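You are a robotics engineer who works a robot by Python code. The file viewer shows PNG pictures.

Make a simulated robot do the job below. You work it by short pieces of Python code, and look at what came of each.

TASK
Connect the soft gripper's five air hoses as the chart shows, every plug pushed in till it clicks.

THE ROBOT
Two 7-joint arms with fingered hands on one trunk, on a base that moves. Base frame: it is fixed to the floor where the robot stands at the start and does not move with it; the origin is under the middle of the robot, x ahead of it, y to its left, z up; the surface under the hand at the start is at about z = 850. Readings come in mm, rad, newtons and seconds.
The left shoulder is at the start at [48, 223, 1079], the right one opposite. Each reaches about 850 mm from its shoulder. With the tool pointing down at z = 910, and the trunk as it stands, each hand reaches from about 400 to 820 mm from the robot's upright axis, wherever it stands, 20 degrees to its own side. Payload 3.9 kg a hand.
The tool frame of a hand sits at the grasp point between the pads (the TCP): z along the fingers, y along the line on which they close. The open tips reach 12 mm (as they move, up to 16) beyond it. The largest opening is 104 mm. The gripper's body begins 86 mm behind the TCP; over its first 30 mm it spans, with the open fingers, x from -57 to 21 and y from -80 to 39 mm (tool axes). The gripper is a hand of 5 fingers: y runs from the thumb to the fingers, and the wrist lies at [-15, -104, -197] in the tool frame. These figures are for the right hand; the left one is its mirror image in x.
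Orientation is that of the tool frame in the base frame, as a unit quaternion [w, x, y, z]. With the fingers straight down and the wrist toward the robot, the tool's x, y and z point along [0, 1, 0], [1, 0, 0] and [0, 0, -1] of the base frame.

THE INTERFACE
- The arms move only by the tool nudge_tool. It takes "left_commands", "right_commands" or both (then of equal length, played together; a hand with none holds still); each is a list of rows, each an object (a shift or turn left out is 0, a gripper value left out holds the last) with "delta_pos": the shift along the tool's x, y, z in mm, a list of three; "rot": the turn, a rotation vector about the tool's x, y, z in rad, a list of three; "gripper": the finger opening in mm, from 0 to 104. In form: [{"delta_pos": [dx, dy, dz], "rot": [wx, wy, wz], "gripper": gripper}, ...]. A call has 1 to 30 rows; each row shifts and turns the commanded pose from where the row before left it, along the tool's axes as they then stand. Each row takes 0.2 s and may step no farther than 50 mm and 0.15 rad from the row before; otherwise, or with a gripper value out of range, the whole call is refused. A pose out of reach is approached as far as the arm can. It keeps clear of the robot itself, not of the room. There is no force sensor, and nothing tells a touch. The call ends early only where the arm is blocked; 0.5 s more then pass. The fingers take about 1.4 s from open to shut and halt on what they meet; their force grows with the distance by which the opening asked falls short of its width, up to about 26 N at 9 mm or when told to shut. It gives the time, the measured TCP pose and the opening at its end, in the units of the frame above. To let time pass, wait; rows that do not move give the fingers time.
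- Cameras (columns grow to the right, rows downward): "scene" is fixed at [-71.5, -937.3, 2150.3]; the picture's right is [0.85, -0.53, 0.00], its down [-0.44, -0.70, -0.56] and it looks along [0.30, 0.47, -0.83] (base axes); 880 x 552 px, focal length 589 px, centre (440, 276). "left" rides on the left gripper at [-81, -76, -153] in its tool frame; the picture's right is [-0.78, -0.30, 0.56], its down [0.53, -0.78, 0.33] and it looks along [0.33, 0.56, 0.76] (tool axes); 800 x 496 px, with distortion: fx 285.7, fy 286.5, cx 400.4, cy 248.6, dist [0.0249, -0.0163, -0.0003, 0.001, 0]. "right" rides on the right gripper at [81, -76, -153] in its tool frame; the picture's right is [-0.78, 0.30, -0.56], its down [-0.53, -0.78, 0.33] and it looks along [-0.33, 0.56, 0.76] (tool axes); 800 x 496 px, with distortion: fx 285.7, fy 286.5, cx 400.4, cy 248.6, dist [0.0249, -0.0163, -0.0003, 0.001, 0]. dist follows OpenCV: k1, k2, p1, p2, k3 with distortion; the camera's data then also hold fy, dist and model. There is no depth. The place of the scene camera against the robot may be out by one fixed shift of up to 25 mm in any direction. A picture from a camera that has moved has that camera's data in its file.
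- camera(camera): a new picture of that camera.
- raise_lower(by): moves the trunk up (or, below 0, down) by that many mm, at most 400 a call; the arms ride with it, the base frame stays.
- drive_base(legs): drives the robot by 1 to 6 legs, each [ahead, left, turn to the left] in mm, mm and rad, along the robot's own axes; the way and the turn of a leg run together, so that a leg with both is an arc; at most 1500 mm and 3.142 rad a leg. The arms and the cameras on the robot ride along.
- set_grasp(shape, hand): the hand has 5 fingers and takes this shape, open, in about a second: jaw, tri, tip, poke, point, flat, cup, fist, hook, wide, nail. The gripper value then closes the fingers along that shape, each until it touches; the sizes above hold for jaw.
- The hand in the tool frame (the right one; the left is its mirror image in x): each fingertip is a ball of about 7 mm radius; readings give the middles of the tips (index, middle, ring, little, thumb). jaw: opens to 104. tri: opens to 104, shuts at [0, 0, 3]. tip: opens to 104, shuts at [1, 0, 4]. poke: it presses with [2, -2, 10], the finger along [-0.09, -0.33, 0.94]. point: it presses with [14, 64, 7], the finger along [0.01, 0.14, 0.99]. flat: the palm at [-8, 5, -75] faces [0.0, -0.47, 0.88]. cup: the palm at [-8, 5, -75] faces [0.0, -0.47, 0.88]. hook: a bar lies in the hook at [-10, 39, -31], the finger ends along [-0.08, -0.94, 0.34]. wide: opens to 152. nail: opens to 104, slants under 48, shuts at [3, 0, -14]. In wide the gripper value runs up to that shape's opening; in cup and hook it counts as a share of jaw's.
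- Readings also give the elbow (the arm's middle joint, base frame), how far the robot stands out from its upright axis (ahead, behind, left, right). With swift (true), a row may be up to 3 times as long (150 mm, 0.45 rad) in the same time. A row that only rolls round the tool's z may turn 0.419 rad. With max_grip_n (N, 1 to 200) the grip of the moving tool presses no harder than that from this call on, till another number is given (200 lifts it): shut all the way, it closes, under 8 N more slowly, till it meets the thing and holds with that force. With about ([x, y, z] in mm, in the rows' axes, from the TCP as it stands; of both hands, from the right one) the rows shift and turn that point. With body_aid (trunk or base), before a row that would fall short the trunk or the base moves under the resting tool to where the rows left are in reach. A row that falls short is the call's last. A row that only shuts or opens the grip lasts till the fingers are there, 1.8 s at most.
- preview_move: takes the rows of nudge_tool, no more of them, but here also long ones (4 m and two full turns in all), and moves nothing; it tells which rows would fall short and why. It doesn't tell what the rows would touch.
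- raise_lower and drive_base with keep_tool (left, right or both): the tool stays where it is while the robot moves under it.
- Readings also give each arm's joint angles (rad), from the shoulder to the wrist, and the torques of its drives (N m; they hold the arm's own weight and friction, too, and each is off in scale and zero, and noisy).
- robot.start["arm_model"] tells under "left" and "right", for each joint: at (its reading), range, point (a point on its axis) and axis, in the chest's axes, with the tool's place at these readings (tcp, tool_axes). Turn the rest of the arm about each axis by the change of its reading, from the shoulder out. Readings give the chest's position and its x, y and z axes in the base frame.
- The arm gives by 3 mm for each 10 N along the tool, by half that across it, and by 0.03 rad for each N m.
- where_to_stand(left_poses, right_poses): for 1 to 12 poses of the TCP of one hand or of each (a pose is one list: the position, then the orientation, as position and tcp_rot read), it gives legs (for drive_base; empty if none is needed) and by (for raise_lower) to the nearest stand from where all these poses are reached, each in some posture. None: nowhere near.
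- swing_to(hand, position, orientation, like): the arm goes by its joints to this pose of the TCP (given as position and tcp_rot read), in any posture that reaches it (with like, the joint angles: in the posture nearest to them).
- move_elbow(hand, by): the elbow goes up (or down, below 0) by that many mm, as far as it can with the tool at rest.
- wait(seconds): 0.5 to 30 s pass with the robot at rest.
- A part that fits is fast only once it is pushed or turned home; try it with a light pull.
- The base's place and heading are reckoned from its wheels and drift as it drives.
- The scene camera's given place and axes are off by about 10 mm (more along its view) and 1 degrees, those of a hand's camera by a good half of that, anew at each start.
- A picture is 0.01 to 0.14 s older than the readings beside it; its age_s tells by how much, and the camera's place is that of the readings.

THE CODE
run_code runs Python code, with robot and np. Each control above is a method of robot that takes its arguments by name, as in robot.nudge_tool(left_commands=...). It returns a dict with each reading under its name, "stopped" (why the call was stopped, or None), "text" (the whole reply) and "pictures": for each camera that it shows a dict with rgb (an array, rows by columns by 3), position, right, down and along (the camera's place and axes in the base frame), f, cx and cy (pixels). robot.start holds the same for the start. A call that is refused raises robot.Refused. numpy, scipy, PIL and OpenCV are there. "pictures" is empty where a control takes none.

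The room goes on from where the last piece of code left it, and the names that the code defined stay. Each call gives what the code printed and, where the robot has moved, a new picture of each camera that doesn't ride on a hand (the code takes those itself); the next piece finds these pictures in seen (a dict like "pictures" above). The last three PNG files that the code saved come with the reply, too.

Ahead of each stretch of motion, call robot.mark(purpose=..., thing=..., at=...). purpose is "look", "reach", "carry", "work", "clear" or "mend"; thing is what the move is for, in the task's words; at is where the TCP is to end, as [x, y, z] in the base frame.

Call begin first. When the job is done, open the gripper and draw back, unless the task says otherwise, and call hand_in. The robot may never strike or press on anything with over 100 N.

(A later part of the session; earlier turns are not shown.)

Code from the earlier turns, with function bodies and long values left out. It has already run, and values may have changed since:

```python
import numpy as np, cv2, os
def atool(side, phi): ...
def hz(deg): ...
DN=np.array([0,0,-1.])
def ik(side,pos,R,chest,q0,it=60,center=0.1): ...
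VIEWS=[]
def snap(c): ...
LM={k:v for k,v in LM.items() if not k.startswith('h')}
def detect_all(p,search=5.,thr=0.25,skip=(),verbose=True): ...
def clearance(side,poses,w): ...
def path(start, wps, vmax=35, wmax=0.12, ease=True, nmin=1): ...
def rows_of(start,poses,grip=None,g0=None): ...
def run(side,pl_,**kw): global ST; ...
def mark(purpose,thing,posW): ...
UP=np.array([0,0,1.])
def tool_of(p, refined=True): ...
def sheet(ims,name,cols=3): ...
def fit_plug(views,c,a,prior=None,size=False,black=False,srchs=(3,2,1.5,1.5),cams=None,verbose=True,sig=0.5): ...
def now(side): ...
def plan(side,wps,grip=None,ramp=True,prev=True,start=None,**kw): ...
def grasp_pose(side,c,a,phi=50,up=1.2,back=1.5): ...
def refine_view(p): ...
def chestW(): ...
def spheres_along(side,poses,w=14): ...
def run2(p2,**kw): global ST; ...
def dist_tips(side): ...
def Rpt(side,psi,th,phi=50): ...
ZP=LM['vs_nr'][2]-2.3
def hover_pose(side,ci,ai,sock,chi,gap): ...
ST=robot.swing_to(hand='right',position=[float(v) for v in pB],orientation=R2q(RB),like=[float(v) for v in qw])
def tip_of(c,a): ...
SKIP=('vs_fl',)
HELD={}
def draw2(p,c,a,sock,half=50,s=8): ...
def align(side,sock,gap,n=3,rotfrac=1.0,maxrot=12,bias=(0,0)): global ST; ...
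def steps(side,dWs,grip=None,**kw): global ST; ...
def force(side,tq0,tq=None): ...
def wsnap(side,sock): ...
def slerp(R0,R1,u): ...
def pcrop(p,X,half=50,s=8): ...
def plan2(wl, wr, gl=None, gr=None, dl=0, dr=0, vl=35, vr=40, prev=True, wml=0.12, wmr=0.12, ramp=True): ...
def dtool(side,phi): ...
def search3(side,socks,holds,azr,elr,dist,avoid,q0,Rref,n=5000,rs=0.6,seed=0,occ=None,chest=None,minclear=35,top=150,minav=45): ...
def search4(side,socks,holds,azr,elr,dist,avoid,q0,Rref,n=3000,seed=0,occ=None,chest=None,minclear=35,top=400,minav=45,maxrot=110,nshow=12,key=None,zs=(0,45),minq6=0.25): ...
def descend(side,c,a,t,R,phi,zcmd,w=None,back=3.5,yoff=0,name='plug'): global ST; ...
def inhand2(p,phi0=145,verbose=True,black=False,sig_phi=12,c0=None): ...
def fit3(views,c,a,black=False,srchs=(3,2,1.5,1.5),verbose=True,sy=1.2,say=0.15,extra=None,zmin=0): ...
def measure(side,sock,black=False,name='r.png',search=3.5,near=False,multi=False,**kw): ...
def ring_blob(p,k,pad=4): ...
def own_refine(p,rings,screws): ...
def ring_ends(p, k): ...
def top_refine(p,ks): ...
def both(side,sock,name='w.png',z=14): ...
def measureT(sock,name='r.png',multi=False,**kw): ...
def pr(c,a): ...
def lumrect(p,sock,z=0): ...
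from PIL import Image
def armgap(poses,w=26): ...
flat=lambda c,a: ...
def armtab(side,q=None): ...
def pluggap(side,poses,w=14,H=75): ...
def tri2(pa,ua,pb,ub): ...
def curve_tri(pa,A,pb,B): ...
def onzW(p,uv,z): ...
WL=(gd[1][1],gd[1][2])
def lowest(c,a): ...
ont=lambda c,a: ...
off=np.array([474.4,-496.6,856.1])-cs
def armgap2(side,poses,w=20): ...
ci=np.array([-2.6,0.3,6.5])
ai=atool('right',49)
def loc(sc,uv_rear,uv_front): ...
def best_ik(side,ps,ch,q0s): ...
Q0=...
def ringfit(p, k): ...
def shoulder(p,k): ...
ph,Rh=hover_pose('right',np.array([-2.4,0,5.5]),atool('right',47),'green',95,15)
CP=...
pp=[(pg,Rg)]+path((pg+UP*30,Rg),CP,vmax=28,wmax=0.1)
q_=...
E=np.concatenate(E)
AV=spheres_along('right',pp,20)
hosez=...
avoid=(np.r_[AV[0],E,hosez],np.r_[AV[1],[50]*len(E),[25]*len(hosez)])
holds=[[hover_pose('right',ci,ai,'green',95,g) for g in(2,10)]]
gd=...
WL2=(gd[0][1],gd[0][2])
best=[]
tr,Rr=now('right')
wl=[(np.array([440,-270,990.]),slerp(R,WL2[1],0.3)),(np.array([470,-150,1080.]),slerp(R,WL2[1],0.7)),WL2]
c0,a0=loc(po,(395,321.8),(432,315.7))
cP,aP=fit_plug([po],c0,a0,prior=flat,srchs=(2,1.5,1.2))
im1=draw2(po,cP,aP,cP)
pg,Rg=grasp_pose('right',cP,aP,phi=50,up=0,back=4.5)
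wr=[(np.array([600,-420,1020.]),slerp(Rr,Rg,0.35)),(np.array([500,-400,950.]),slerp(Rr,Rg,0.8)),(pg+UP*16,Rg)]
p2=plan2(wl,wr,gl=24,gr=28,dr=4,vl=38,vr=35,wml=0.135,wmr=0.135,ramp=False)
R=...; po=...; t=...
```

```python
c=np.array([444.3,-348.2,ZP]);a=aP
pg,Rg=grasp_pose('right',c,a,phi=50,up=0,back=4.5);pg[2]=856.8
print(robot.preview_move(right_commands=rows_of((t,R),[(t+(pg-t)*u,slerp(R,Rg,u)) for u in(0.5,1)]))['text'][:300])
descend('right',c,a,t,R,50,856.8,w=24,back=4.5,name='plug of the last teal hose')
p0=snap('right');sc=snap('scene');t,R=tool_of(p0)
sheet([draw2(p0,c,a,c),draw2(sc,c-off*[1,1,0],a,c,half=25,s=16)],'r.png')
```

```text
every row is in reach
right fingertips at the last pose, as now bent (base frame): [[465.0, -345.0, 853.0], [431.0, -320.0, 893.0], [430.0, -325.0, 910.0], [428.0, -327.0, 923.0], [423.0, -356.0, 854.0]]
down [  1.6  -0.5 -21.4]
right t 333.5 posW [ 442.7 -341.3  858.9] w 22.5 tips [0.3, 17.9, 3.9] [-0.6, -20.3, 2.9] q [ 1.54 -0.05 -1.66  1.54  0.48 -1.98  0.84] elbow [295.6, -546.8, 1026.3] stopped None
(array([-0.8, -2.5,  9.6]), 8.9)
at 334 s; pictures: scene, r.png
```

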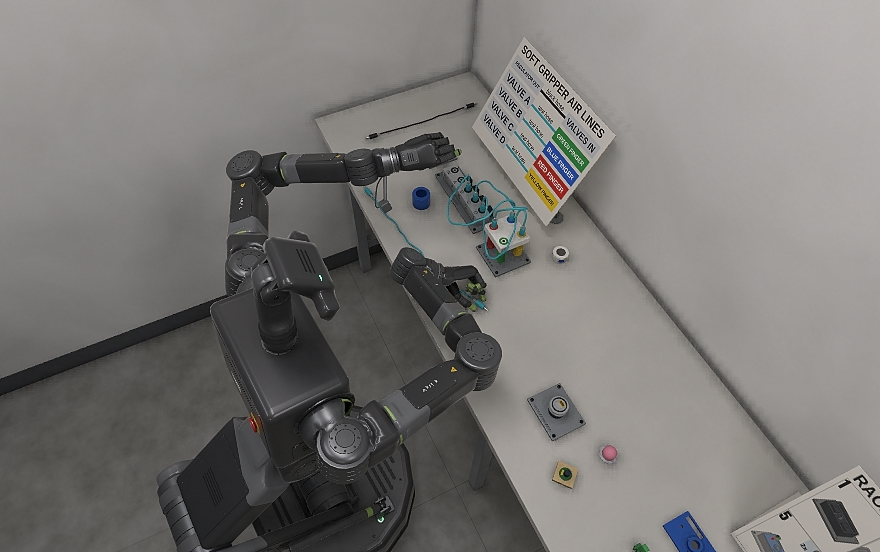

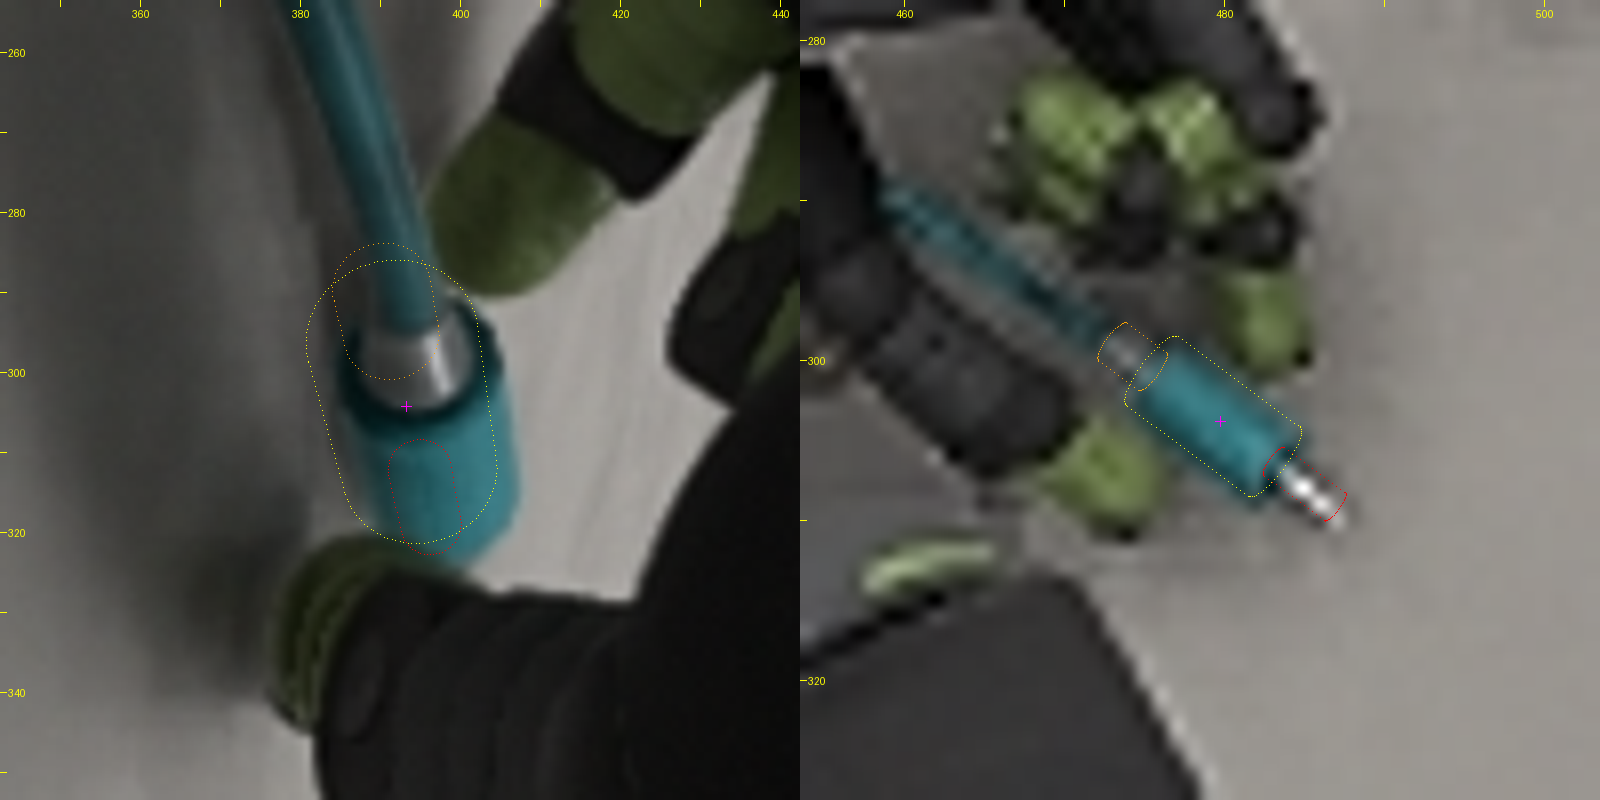

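```python
steps('right',[UP*2]+[UP*0]*6,grip=[14]+[0]*6,max_grip_n=6);print('D',dist_tips('right'))
p0=snap('right')
if dist_tips('right')>21:
    mark('carry','plug of the last teal hose to the green port',LM['green']+UP*45)
    steps('right',[UP*4,UP*8+hz(-50)*3,UP*9+hz(-50)*5,UP*9+hz(-50)*5],max_grip_n=8);print('D',dist_tips('right'))
po=snap('right');t,R=tool_of(po)
sheet([pcrop(p0,tool_of(p0)[0]),pcrop(po,t),pcrop(VIEWS[205],tool_of(VIEWS[205])[0]),pcrop(VIEWS[206],tool_of(VIEWS[206])[0])],'r.png',2)
print([(i,VIEWS[i]['cam']) for i in range(203,209)])
```

```text
right t 335.2 posW [ 443.3 -339.5  860.3] w 15.5 tips [0.5, 13.1, 2.3] [0.3, -12.7, 2.2] q [ 1.54 -0.05 -1.65  1.54  0.48 -1.98  0.84] elbow [295.6, -546.8, 1026.3] stopped None
  asked [0. 0. 2.] moved [-0.91  1.06 -0.29] turn [3. 3. 2.] tq [12.44, -1.13, 4.8, 1.05, 0.01, -0.08, 0.1]
D 25.8
right t 336.4 posW [ 450.5 -353.1  888.1] w 12.0 tips [0.6, 13.0, 4.0] [0.5, -11.9, 2.9] q [ 1.58 -0.01 -1.61  1.57  0.5  -2.    0.79] elbow [296.5, -558.2, 1041.5] stopped None
  asked [  8.4 -10.   30. ] moved [  8.11 -11.06  26.77] turn [ 2.  7. -1.] tq [15.56, -1.16, 6.03, 1.24, -0.78, -0.14, 0.0]
D 24.9
Traceback (most recent call last):
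  File "code217", line 7, in <module>
    sheet([pcrop(p0,tool_of(p0)[0]),pcrop(po,t),pcrop(VIEWS[205],tool_of(VIEWS[205])[0]),pcrop(VIEWS[206],tool_of(VIEWS[206])[0])],'r.png',2)
                                                                                                          ~~~~~~~^^^^^^^^^^^^
  File "code18", line 5, in tool_of
    m,Rm=MNT[p['cam']];R=Rc(p);o=np.array(p['position'],float)
         ~~~^^^^^^^^^^
KeyError: 'scene'
at 336 s; pictures: scene
```

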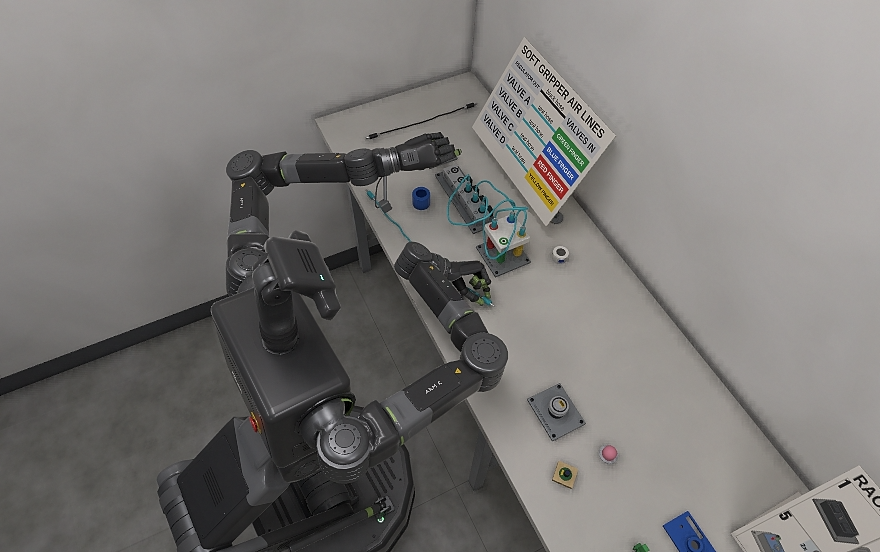

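```python
sheet([pcrop(p0,tool_of(p0)[0]),pcrop(po,t),pcrop(VIEWS[204],tool_of(VIEWS[204])[0]),pcrop(VIEWS[205],tool_of(VIEWS[205])[0])],'r.png',2)
```

```text
at 336 s; pictures: r.png
```

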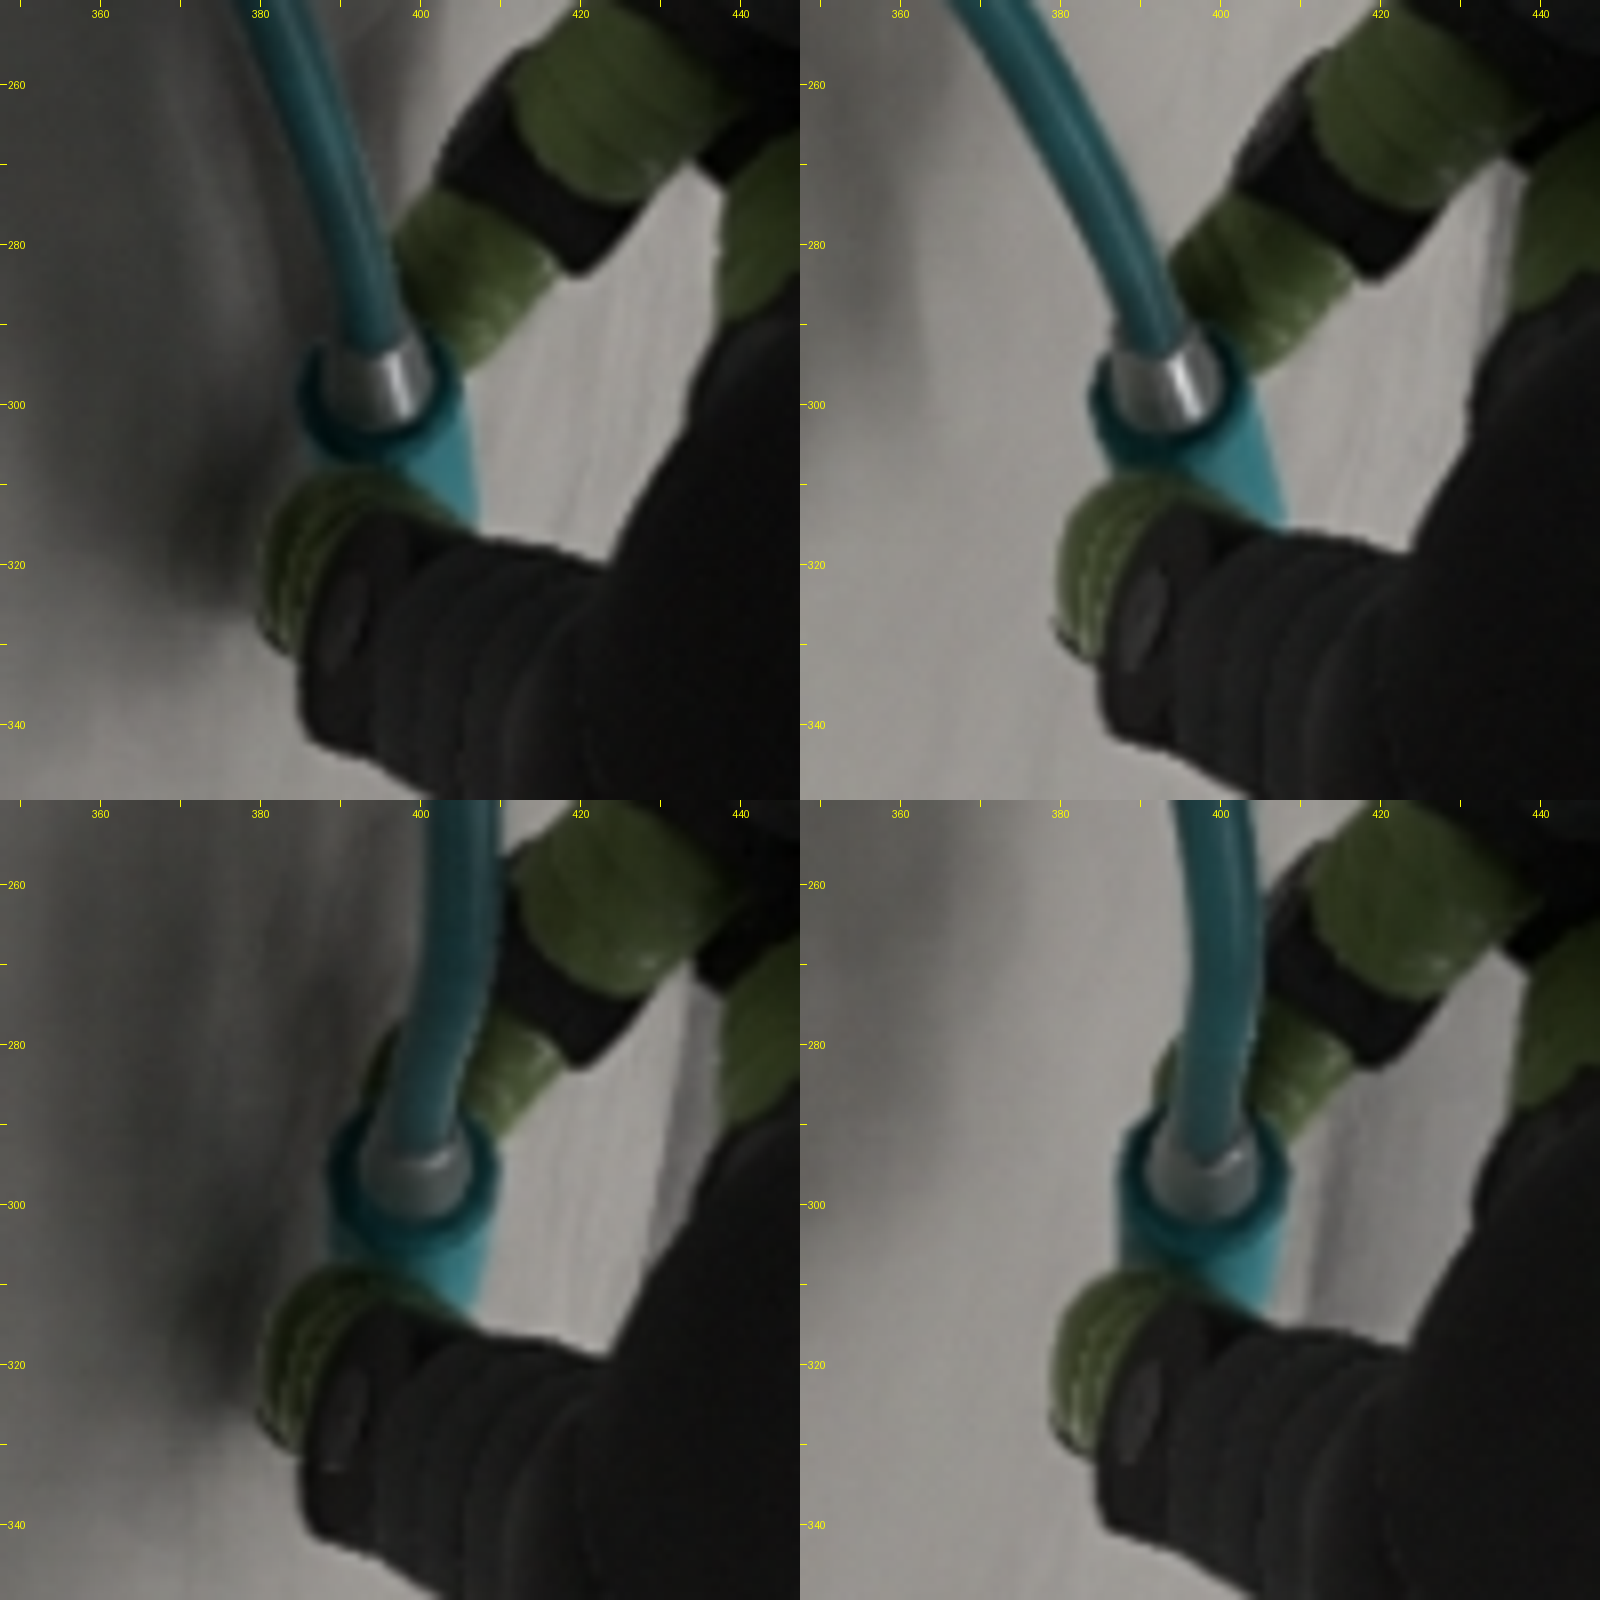

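```python
CP=[(np.array([478,-370,920.]),Rpt('right',-72,18)),(np.array([512,-372,972.]),Rpt('right',-74,55))]
pl1=plan('right',CP,vmax=26,wmax=0.1);print(armgap2('right',pl1[1]))
p0=po
run('right',pl1,max_grip_n=12);print('D',dist_tips('right'))
po=snap('right');t,R=tool_of(po)
sheet([pcrop(p0,tool_of(p0)[0]),pcrop(po,t)],'r.png',2)
Image.fromarray(po['rgb']).resize((1200,744),Image.LANCZOS).save('b.png')
```

```text
right 12 rows; clearance {'table': (32.3, 0, 1)}
every row is in reach
(71, 0)
right t 339.3 posW [ 511.  -370.2  971.9] w 11.4 tips [0.9, 12.0, 3.9] [0.3, -11.2, 1.9] q [ 1.51  0.32 -0.99  1.55  0.93 -1.56  0.77] elbow [284.9, -668.7, 1027.8] stopped None
  err [-1.   1.8 -0.1] [ 2.  1. -6.]
D 23.3
at 340 s; pictures: scene, r.png, b.png
```

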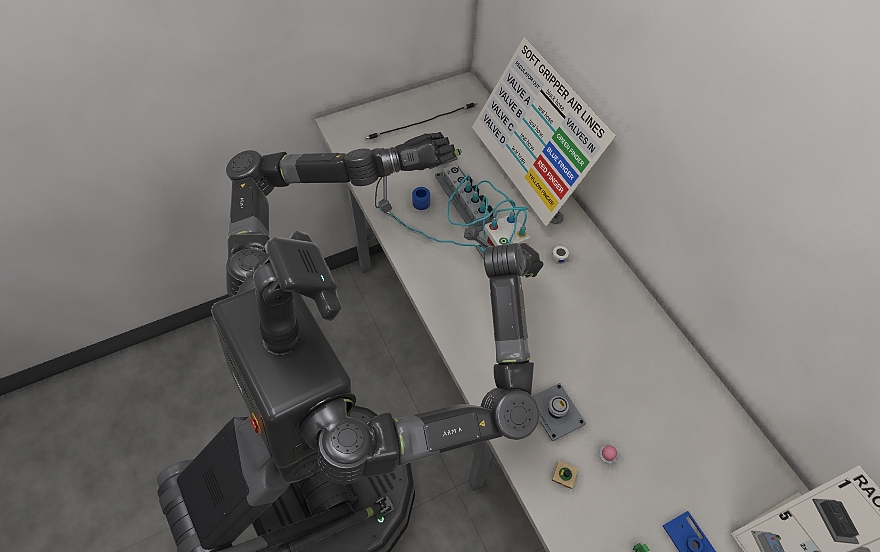

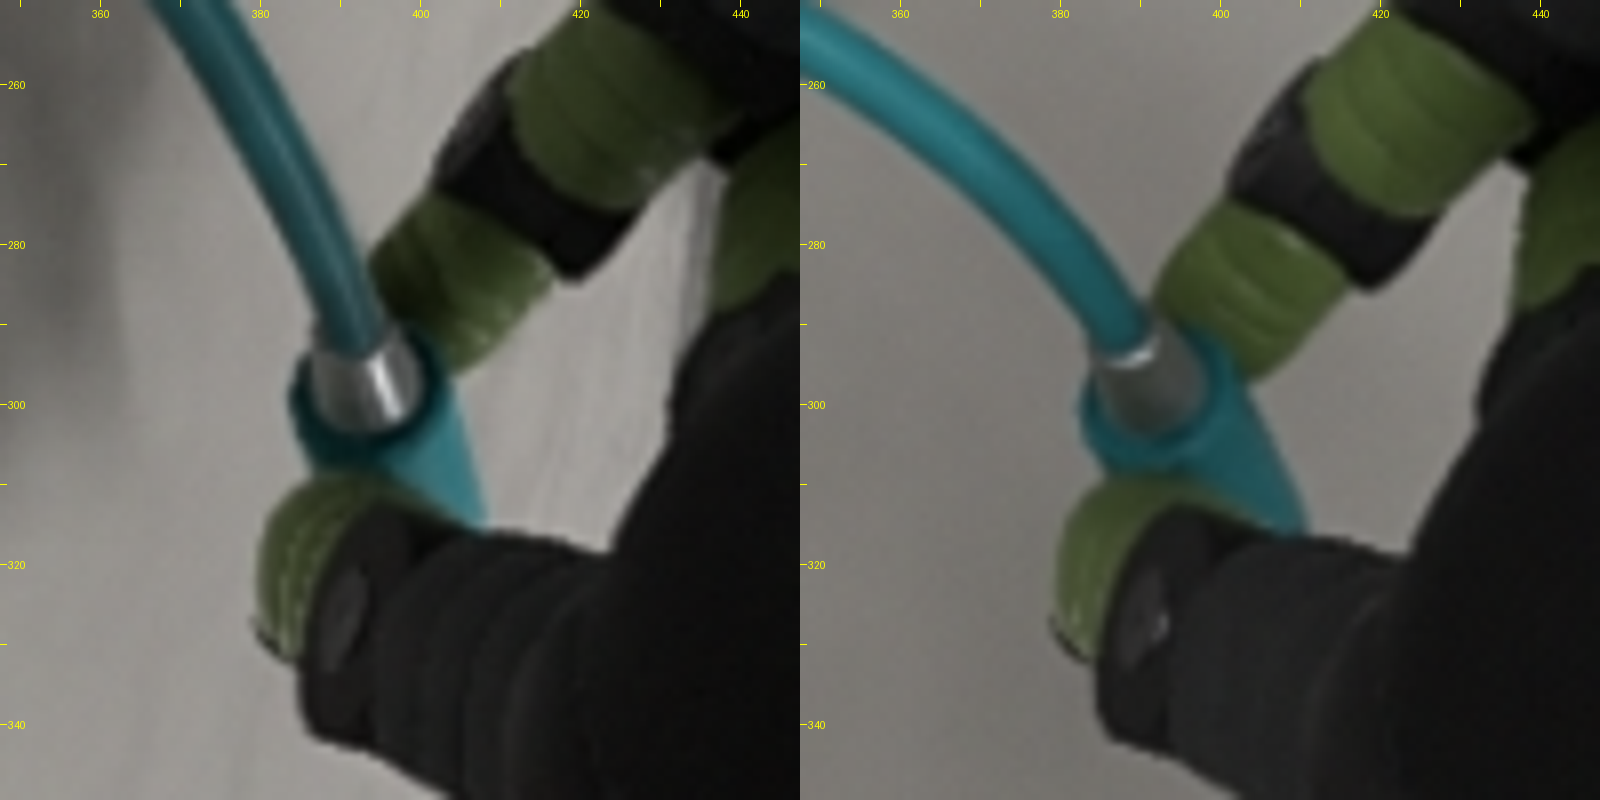

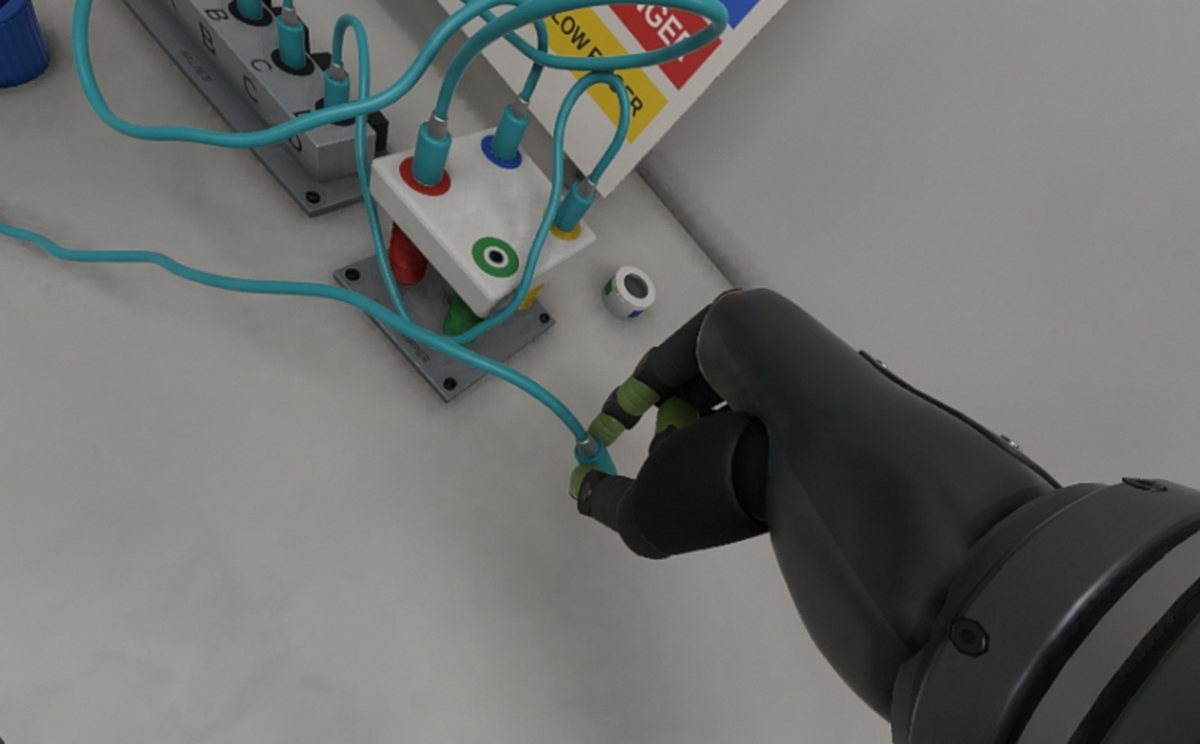

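```python
ci=np.array([-3.4,-0.3,6.6]);ai=atool('right',41)
ph,Rh=hover_pose('right',ci,ai,'green',97,15)
CP=[(np.array([535,-335,1004.]),Rpt('right',-79,82)),(ph,Rh)]
pl1=plan('right',CP,vmax=24,wmax=0.1);print(armgap2('right',pl1[1]),pluggap('right',pl1[1]),ph,clearance('right',[hover_pose('right',ci,ai,'green',97,-12.5)],14),pluggap('right',[hover_pose('right',ci,ai,'green',97,-12.5)]))
run('right',pl1,max_grip_n=15);print('D',dist_tips('right'))
HELD['c'],HELD['a']=ci,ai
c,a=measure('right','green',multi=True,search=5)
po,pw=HELD['views'];print([list(p['obs']) for p in HELD['views']])
Image.fromarray(pw['rgb'][:260,480:]).resize((1280,1040),Image.LANCZOS).save('a.png')
Image.fromarray(po['rgb'][150:450,250:550]).resize((1200,1200),Image.LANCZOS).save('b.png')
```

```text
right 10 rows; clearance {'stand': (36.9, 8, 1)}
every row is in reach
(187, 0) {'yellow': (25, 13), 'red': (40, 40)} [ 559.644 -275.49  1006.588] {'stand': (9.6, 0, 1)} {'yellow': (10, 13), 'red': (36, 40)}
right t 342.2 posW [ 557.3 -273.4 1004.6] w 11.4 tips [0.9, 12.0, 3.9] [0.3, -11.2, 1.9] q [ 1.32  0.18 -0.73  1.34  1.03 -1.13  0.98] elbow [278.3, -628.7, 968.8] stopped None
  err [-2.4  2.  -2. ] [1. 1. 3.]
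D 23.3
  view 246 n 5 res [0.2 0.6 0.2 1.3 0.5] e [-0.5  2.3  0.7] [0.46 0.2  0.78]
  view 247 n 1 res [0.1] e [-0.1  1.1  0.8] [ 0.51  0.34 -0.39]
fit n [20, 26, 15, 5] rms 1.25 axis [ 0.027 -0.077 -0.997] in tool [-5.7 -0.4  9.2] phi 36.5 ay 0.016 along 8.8 out 1.3
tip-sock [-1.24  0.65 11.19] tilt 4.7 D 23.3
[['OUT', 'IN', 'vs_nr', 'rs_nl', 'gs_nr'], ['green']]
at 342 s; pictures: scene, r.png, a.png, b.png
```

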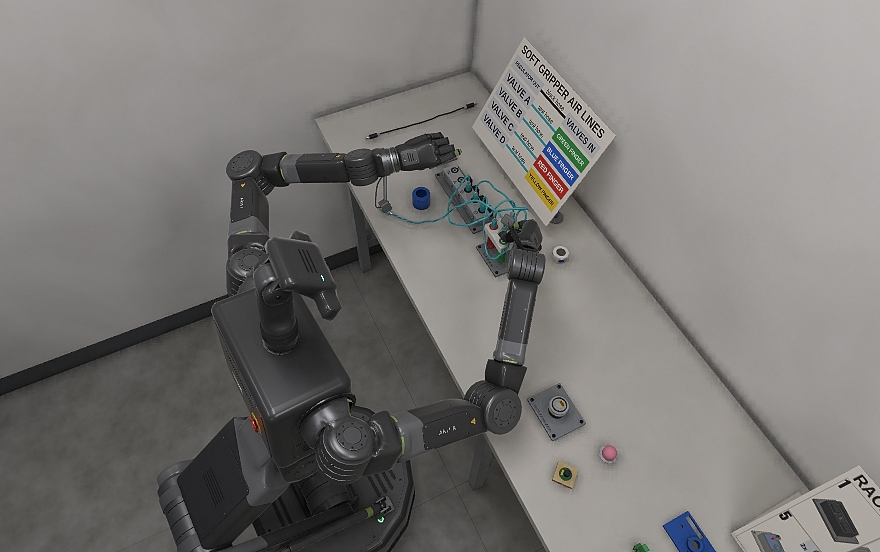

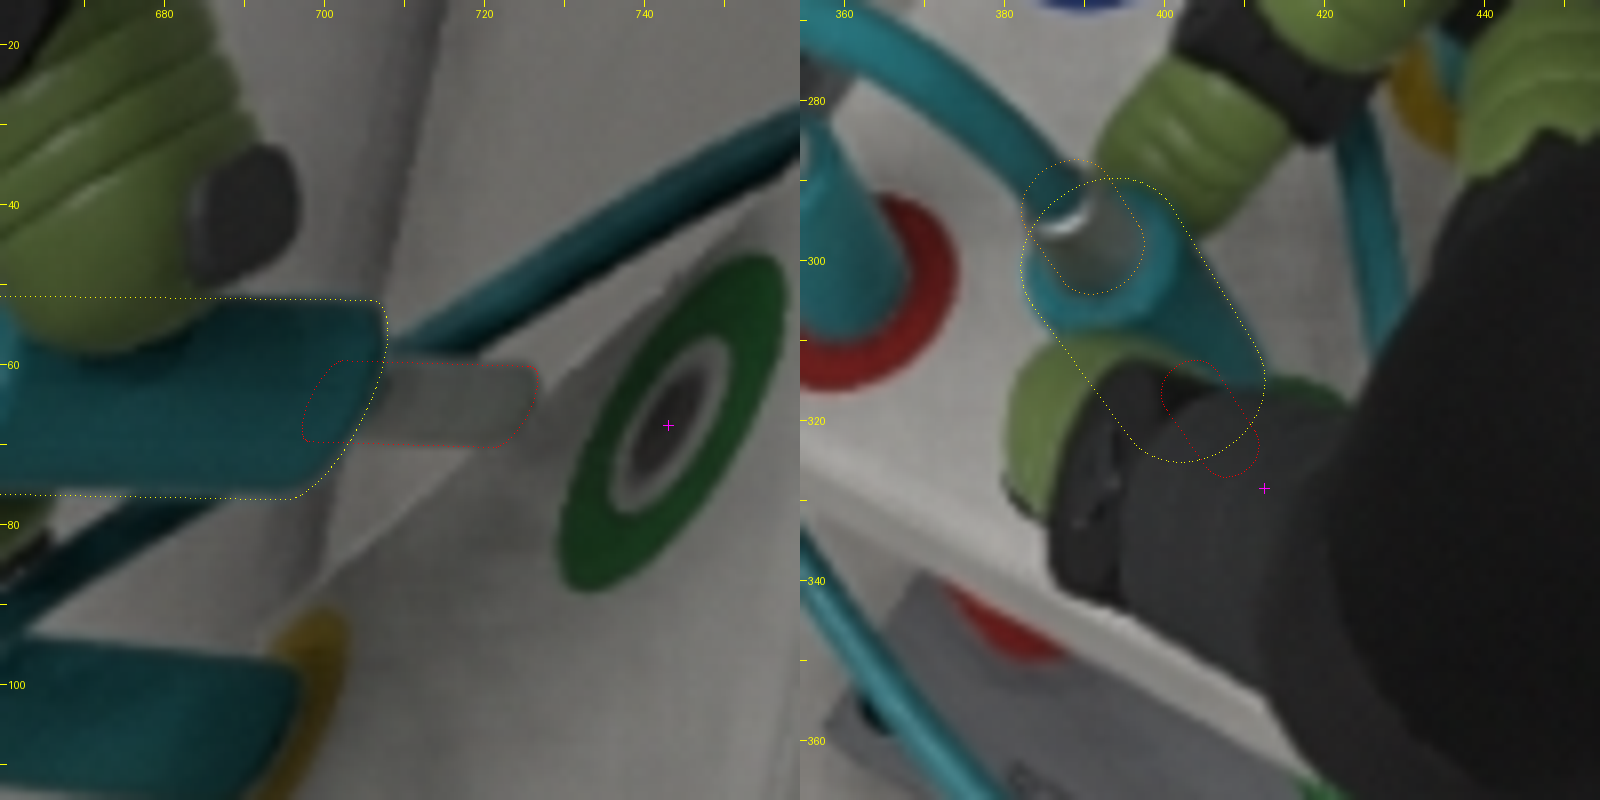

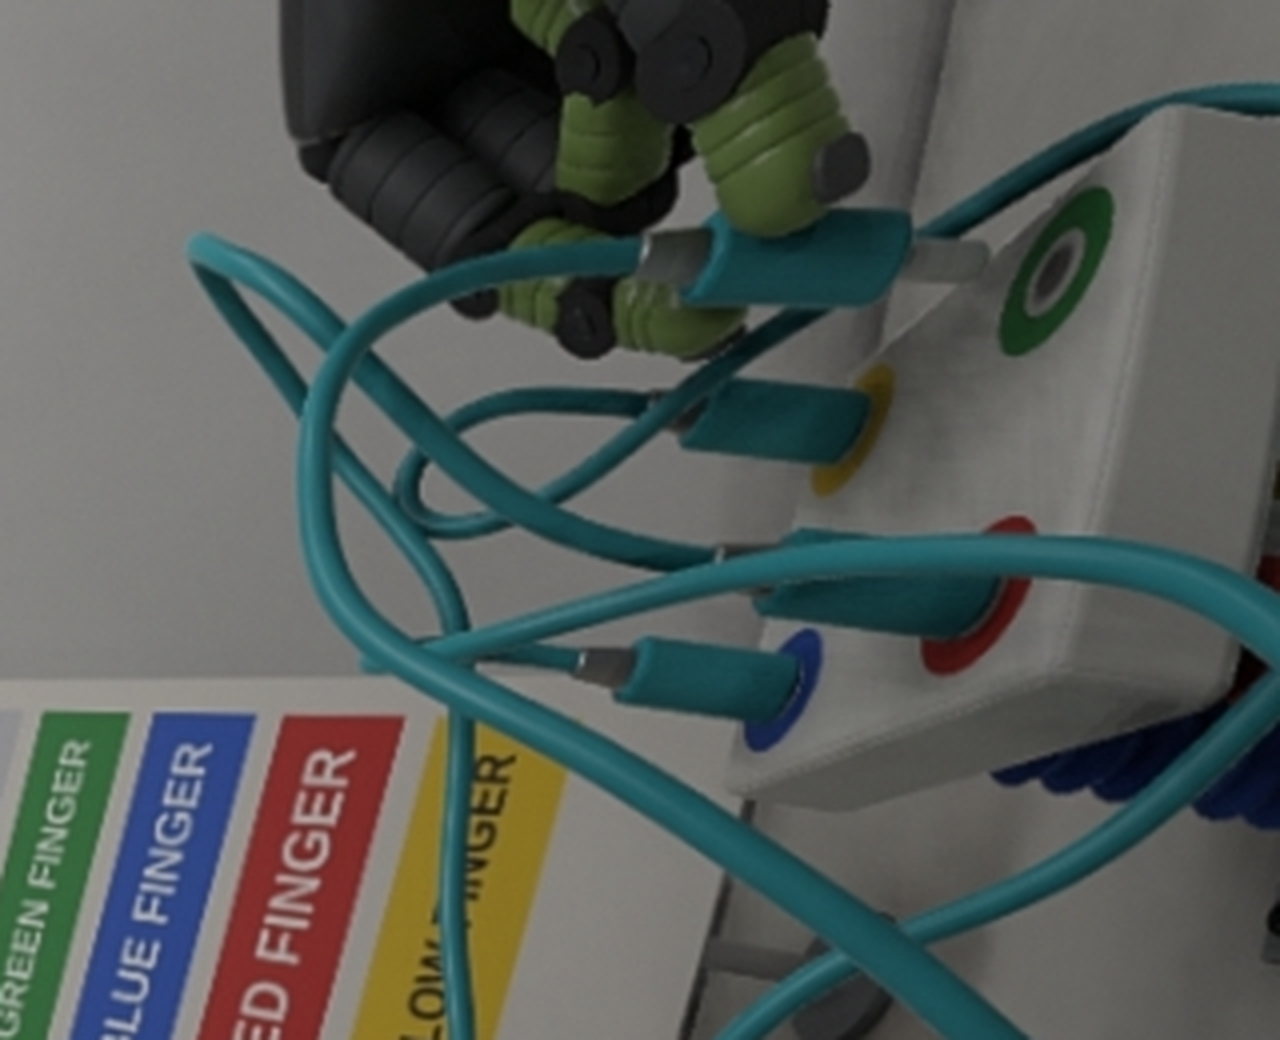

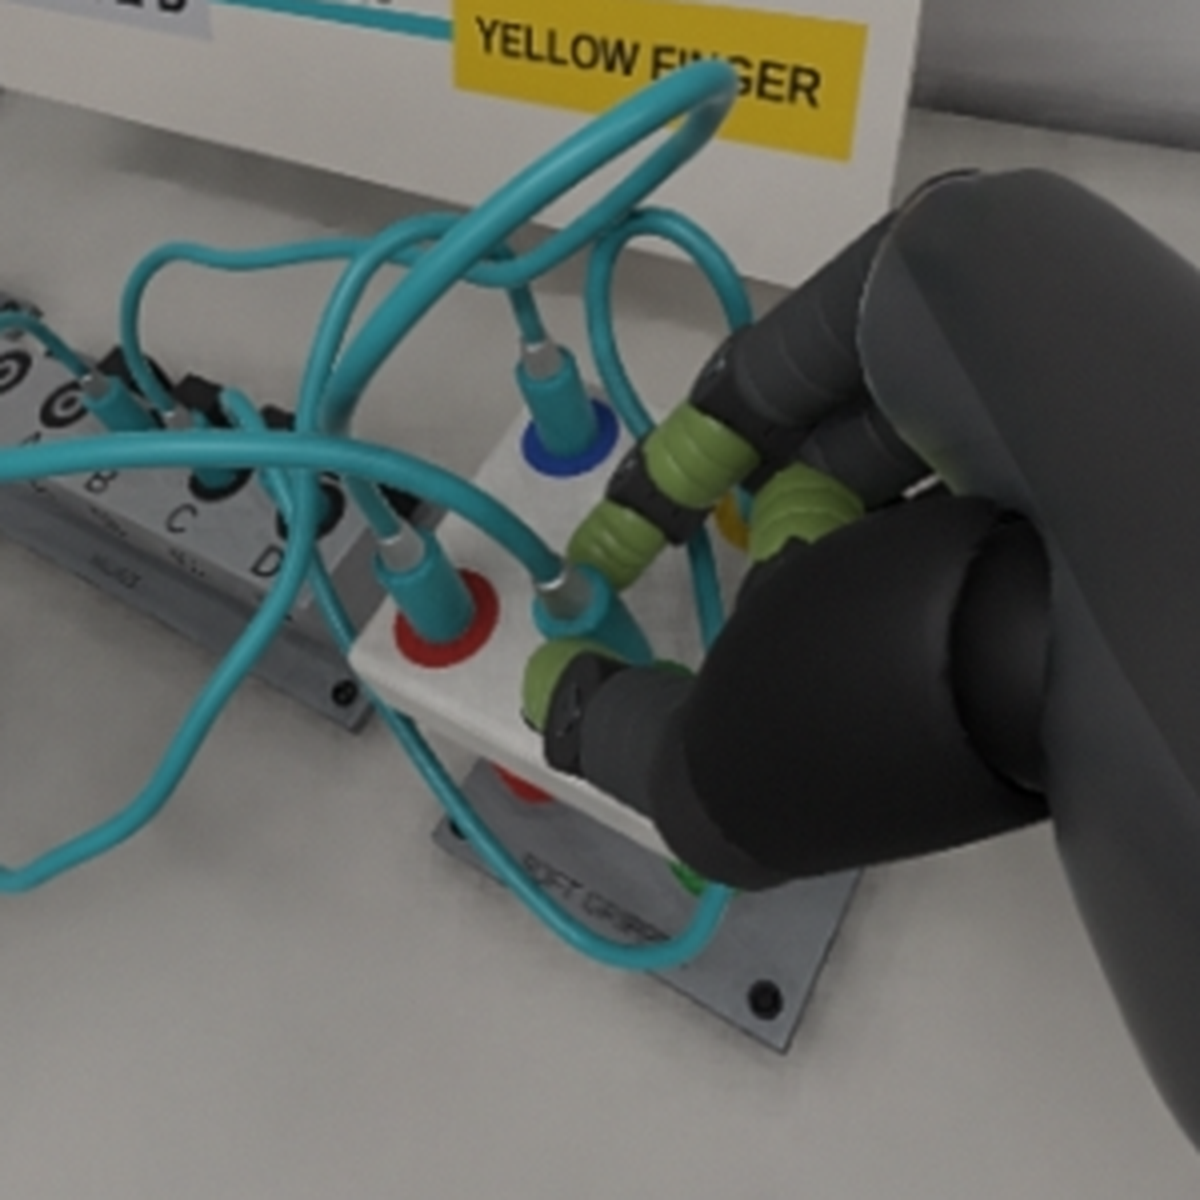

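```python
def addrings(p,ks):
    for k in ks:
        r=ringfit(p,k)
        if r and r[1]>=40 and abs(r[2][2])<0.45: p['obs'][k]=r[0]
    refine_view(p)
def measureR(side,sock,ko,kw,name='r.png',views=None):
    other='left' if side=='right' else 'right'
    po,pw=views or (snap(side),snap(other))
    for p,ks in((po,ko),(pw,kw)):
        prev=[q for q in VIEWS[:p['id']] if q['cam']==p['cam'] and q['stand']==p['stand'] and q.get('obs')]
        if not views and prev and np.linalg.norm(np.array(prev[-1]['position'])-p['position'])<40: p['e']=prev[-1]['e'].copy()
        detect_all(p,3.5,skip=SKIP+(sock,),verbose=False);addrings(p,ks)
    t,R=tool_of(po);c,a=fit3([po,pw],t+R@HELD['c'],R@HELD['a'],zmin=LM[sock][2]+0.5)
    HELD['c'],HELD['a']=(c-t)@R,a@R;HELD['w']=(c,a);HELD['views']=(po,pw);HELD['tool']=(t,R)
    print('tip-sock',(tip_of(c,a)-LM[sock]).round(2),'tilt',np.degrees(np.arccos(-a[2])).round(1),'D',dist_tips(side),list(po['obs']),list(pw['obs']))
    sheet([draw2(pw,c,a,LM[sock]),draw2(po,c,a,LM[sock])],name);return c,a
c,a=measureR('right','green',['red','blue'],['green','blue','yellow'],views=(po,pw))
align('right','green',3.0)
c,a=measureR('right','green',['red','blue'],['green','blue','yellow'])
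```

```text
view 246 n 7 res [0.1 0.4 0.1 1.1 0.4 0.6 0.9] e [-0.2  1.2  1.5] [0.91 0.55 1.24]
  view 247 n 2 res [0.4 0.3] e [0. 1. 1.] [ 0.2   0.48 -0.47]
fit n [20, 25, 14, 5] rms 1.2 axis [ 0.027 -0.075 -0.997] in tool [-5.2 -0.4  8.8] phi 36.6 ay 0.016 along 8.1 out 1.3
tip-sock [-1.17  0.69 11.23] tilt 4.6 D 23.3 ['OUT', 'IN', 'vs_nr', 'rs_nl', 'gs_nr', 'red', 'blue'] ['blue', 'yellow']
align: shift [ 1.2 -0.7 -8.2] turn [4.3 1.5 0. ] {'stand': (27.9, 0, 0)}
right t 343.3 posW [ 560.3 -277.3  997.7] w 11.8 tips [0.9, 12.0, 3.9] [0.3, -11.2, 1.9] q [ 1.27  0.19 -0.7   1.33  1.07 -1.08  0.96] elbow [275.6, -632.4, 957.3] stopped None
  view 248 n 8 res [0.5 0.4 1.4 0.8 0.9 0.6 1.1 1.6] e [0.6 1.2 2.6] [0.31 0.02 0.98]
  view 249 n 2 res [0.4 0.4] e [0.1 1.1 0.9] [ 0.17  0.5  -0.51]
fit n [16, 23, 9, 6] rms 1.21 axis [-0.022 -0.014 -1.   ] in tool [-4.7 -1.   7.7] phi 35.8 ay -0.008 along 7.1 out 0.8
tip-sock [-0.67 -0.54  3.68] tilt 1.5 D 23.3 ['OUT', 'IN', 'vs_nl', 'rs_nl', 'rs_nr', 'gs_nr', 'red', 'blue'] ['blue', 'yellow']
at 343 s; pictures: scene, r.png
```

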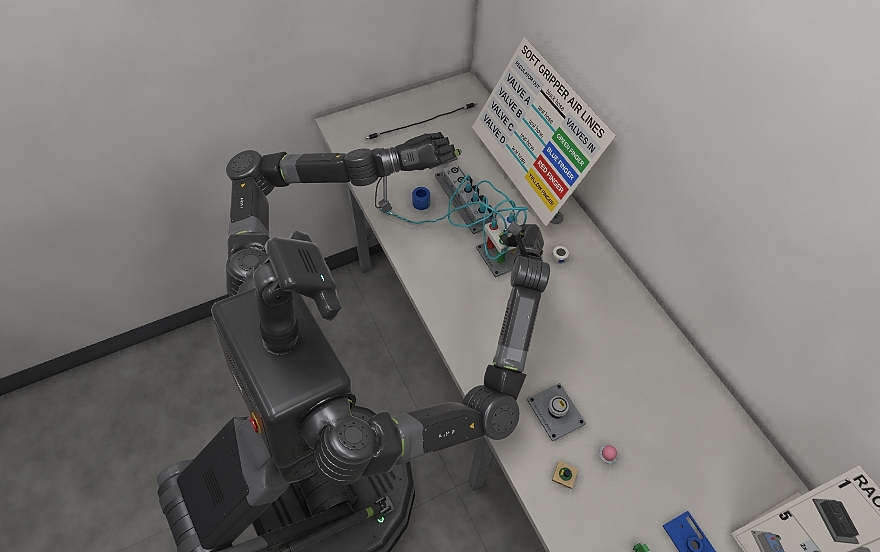

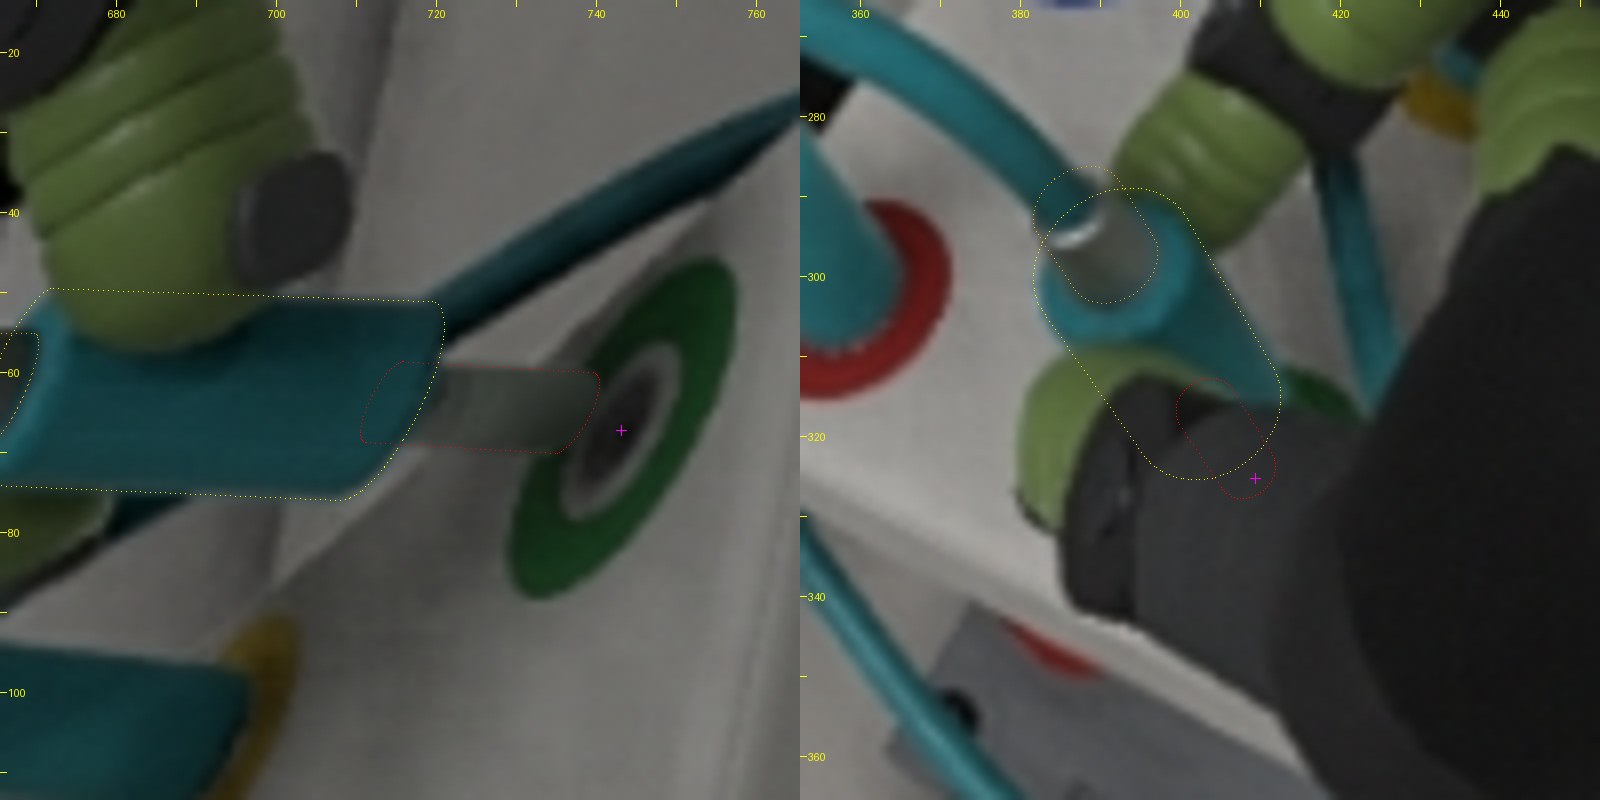

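```python
print(armtab('right'))
t,R=now('right');q,e,m,pts=ik('right',t+DN*18,R,chestW(),ST['right_joint angles'],center=0.0);print(pts[3],armtab('right',q))
```

```text
{'table': 108}
[ 268.952 -623.754  946.704] {'table': 97}
at 343 s; pictures: none, as the robot has not moved
```

```python
mark('work','plug of the last teal hose into the green port',LM['green']+UP*22)
tq0=ST['right_joint torques']
steps('right',[[0.6,0.5,-2.0],[0,0,-3.5],[0,0,-3.5]])
print(force('right',tq0),dist_tips('right'))
c,a=measureR('right','green',['red','blue'],['blue','yellow'])
```

```text
right t 344.5 posW [ 560.7 -276.8  990.1] w 12.0 tips [0.9, 12.0, 3.9] [0.3, -11.8, 2.1] q [ 1.26  0.19 -0.7   1.33  1.07 -1.06  0.96] elbow [271.1, -633.5, 949.9] stopped None
  asked [ 0.6  0.5 -9. ] moved [-0.14  1.16 -7.12] turn [ 3. -2. -1.] tq [15.75, -0.9, 3.81, 3.63, 0.09, 0.53, -0.15]
(array([-0.5,  0.5,  3.2]), 3.3) 23.9
  view 250 n 7 res [0.7 0.3 0.5 1.4 3.9 0.3 0.5] e [0.1 0.9 0.5] [ 1.96 -0.72  0.38]
  view 251 n 2 res [0.5 0.4] e [0.1 1.  0.1] [ 0.1   0.26 -0.57]
fit n [16, 22, 4, 6] rms 1.02 axis [-0.063  0.036 -0.997] in tool [-3.9 -1.1  7.9] phi 38.9 ay -0.045 along 6.6 out 1.0
tip-sock [-1.17  0.85 -2.53] tilt 4.1 D 23.9 ['OUT', 'IN', 'vs_nl', 'rs_nr', 'rs_fr', 'gs_nr', 'red'] ['blue', 'yellow']
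at 345 s; pictures: scene, r.png
```

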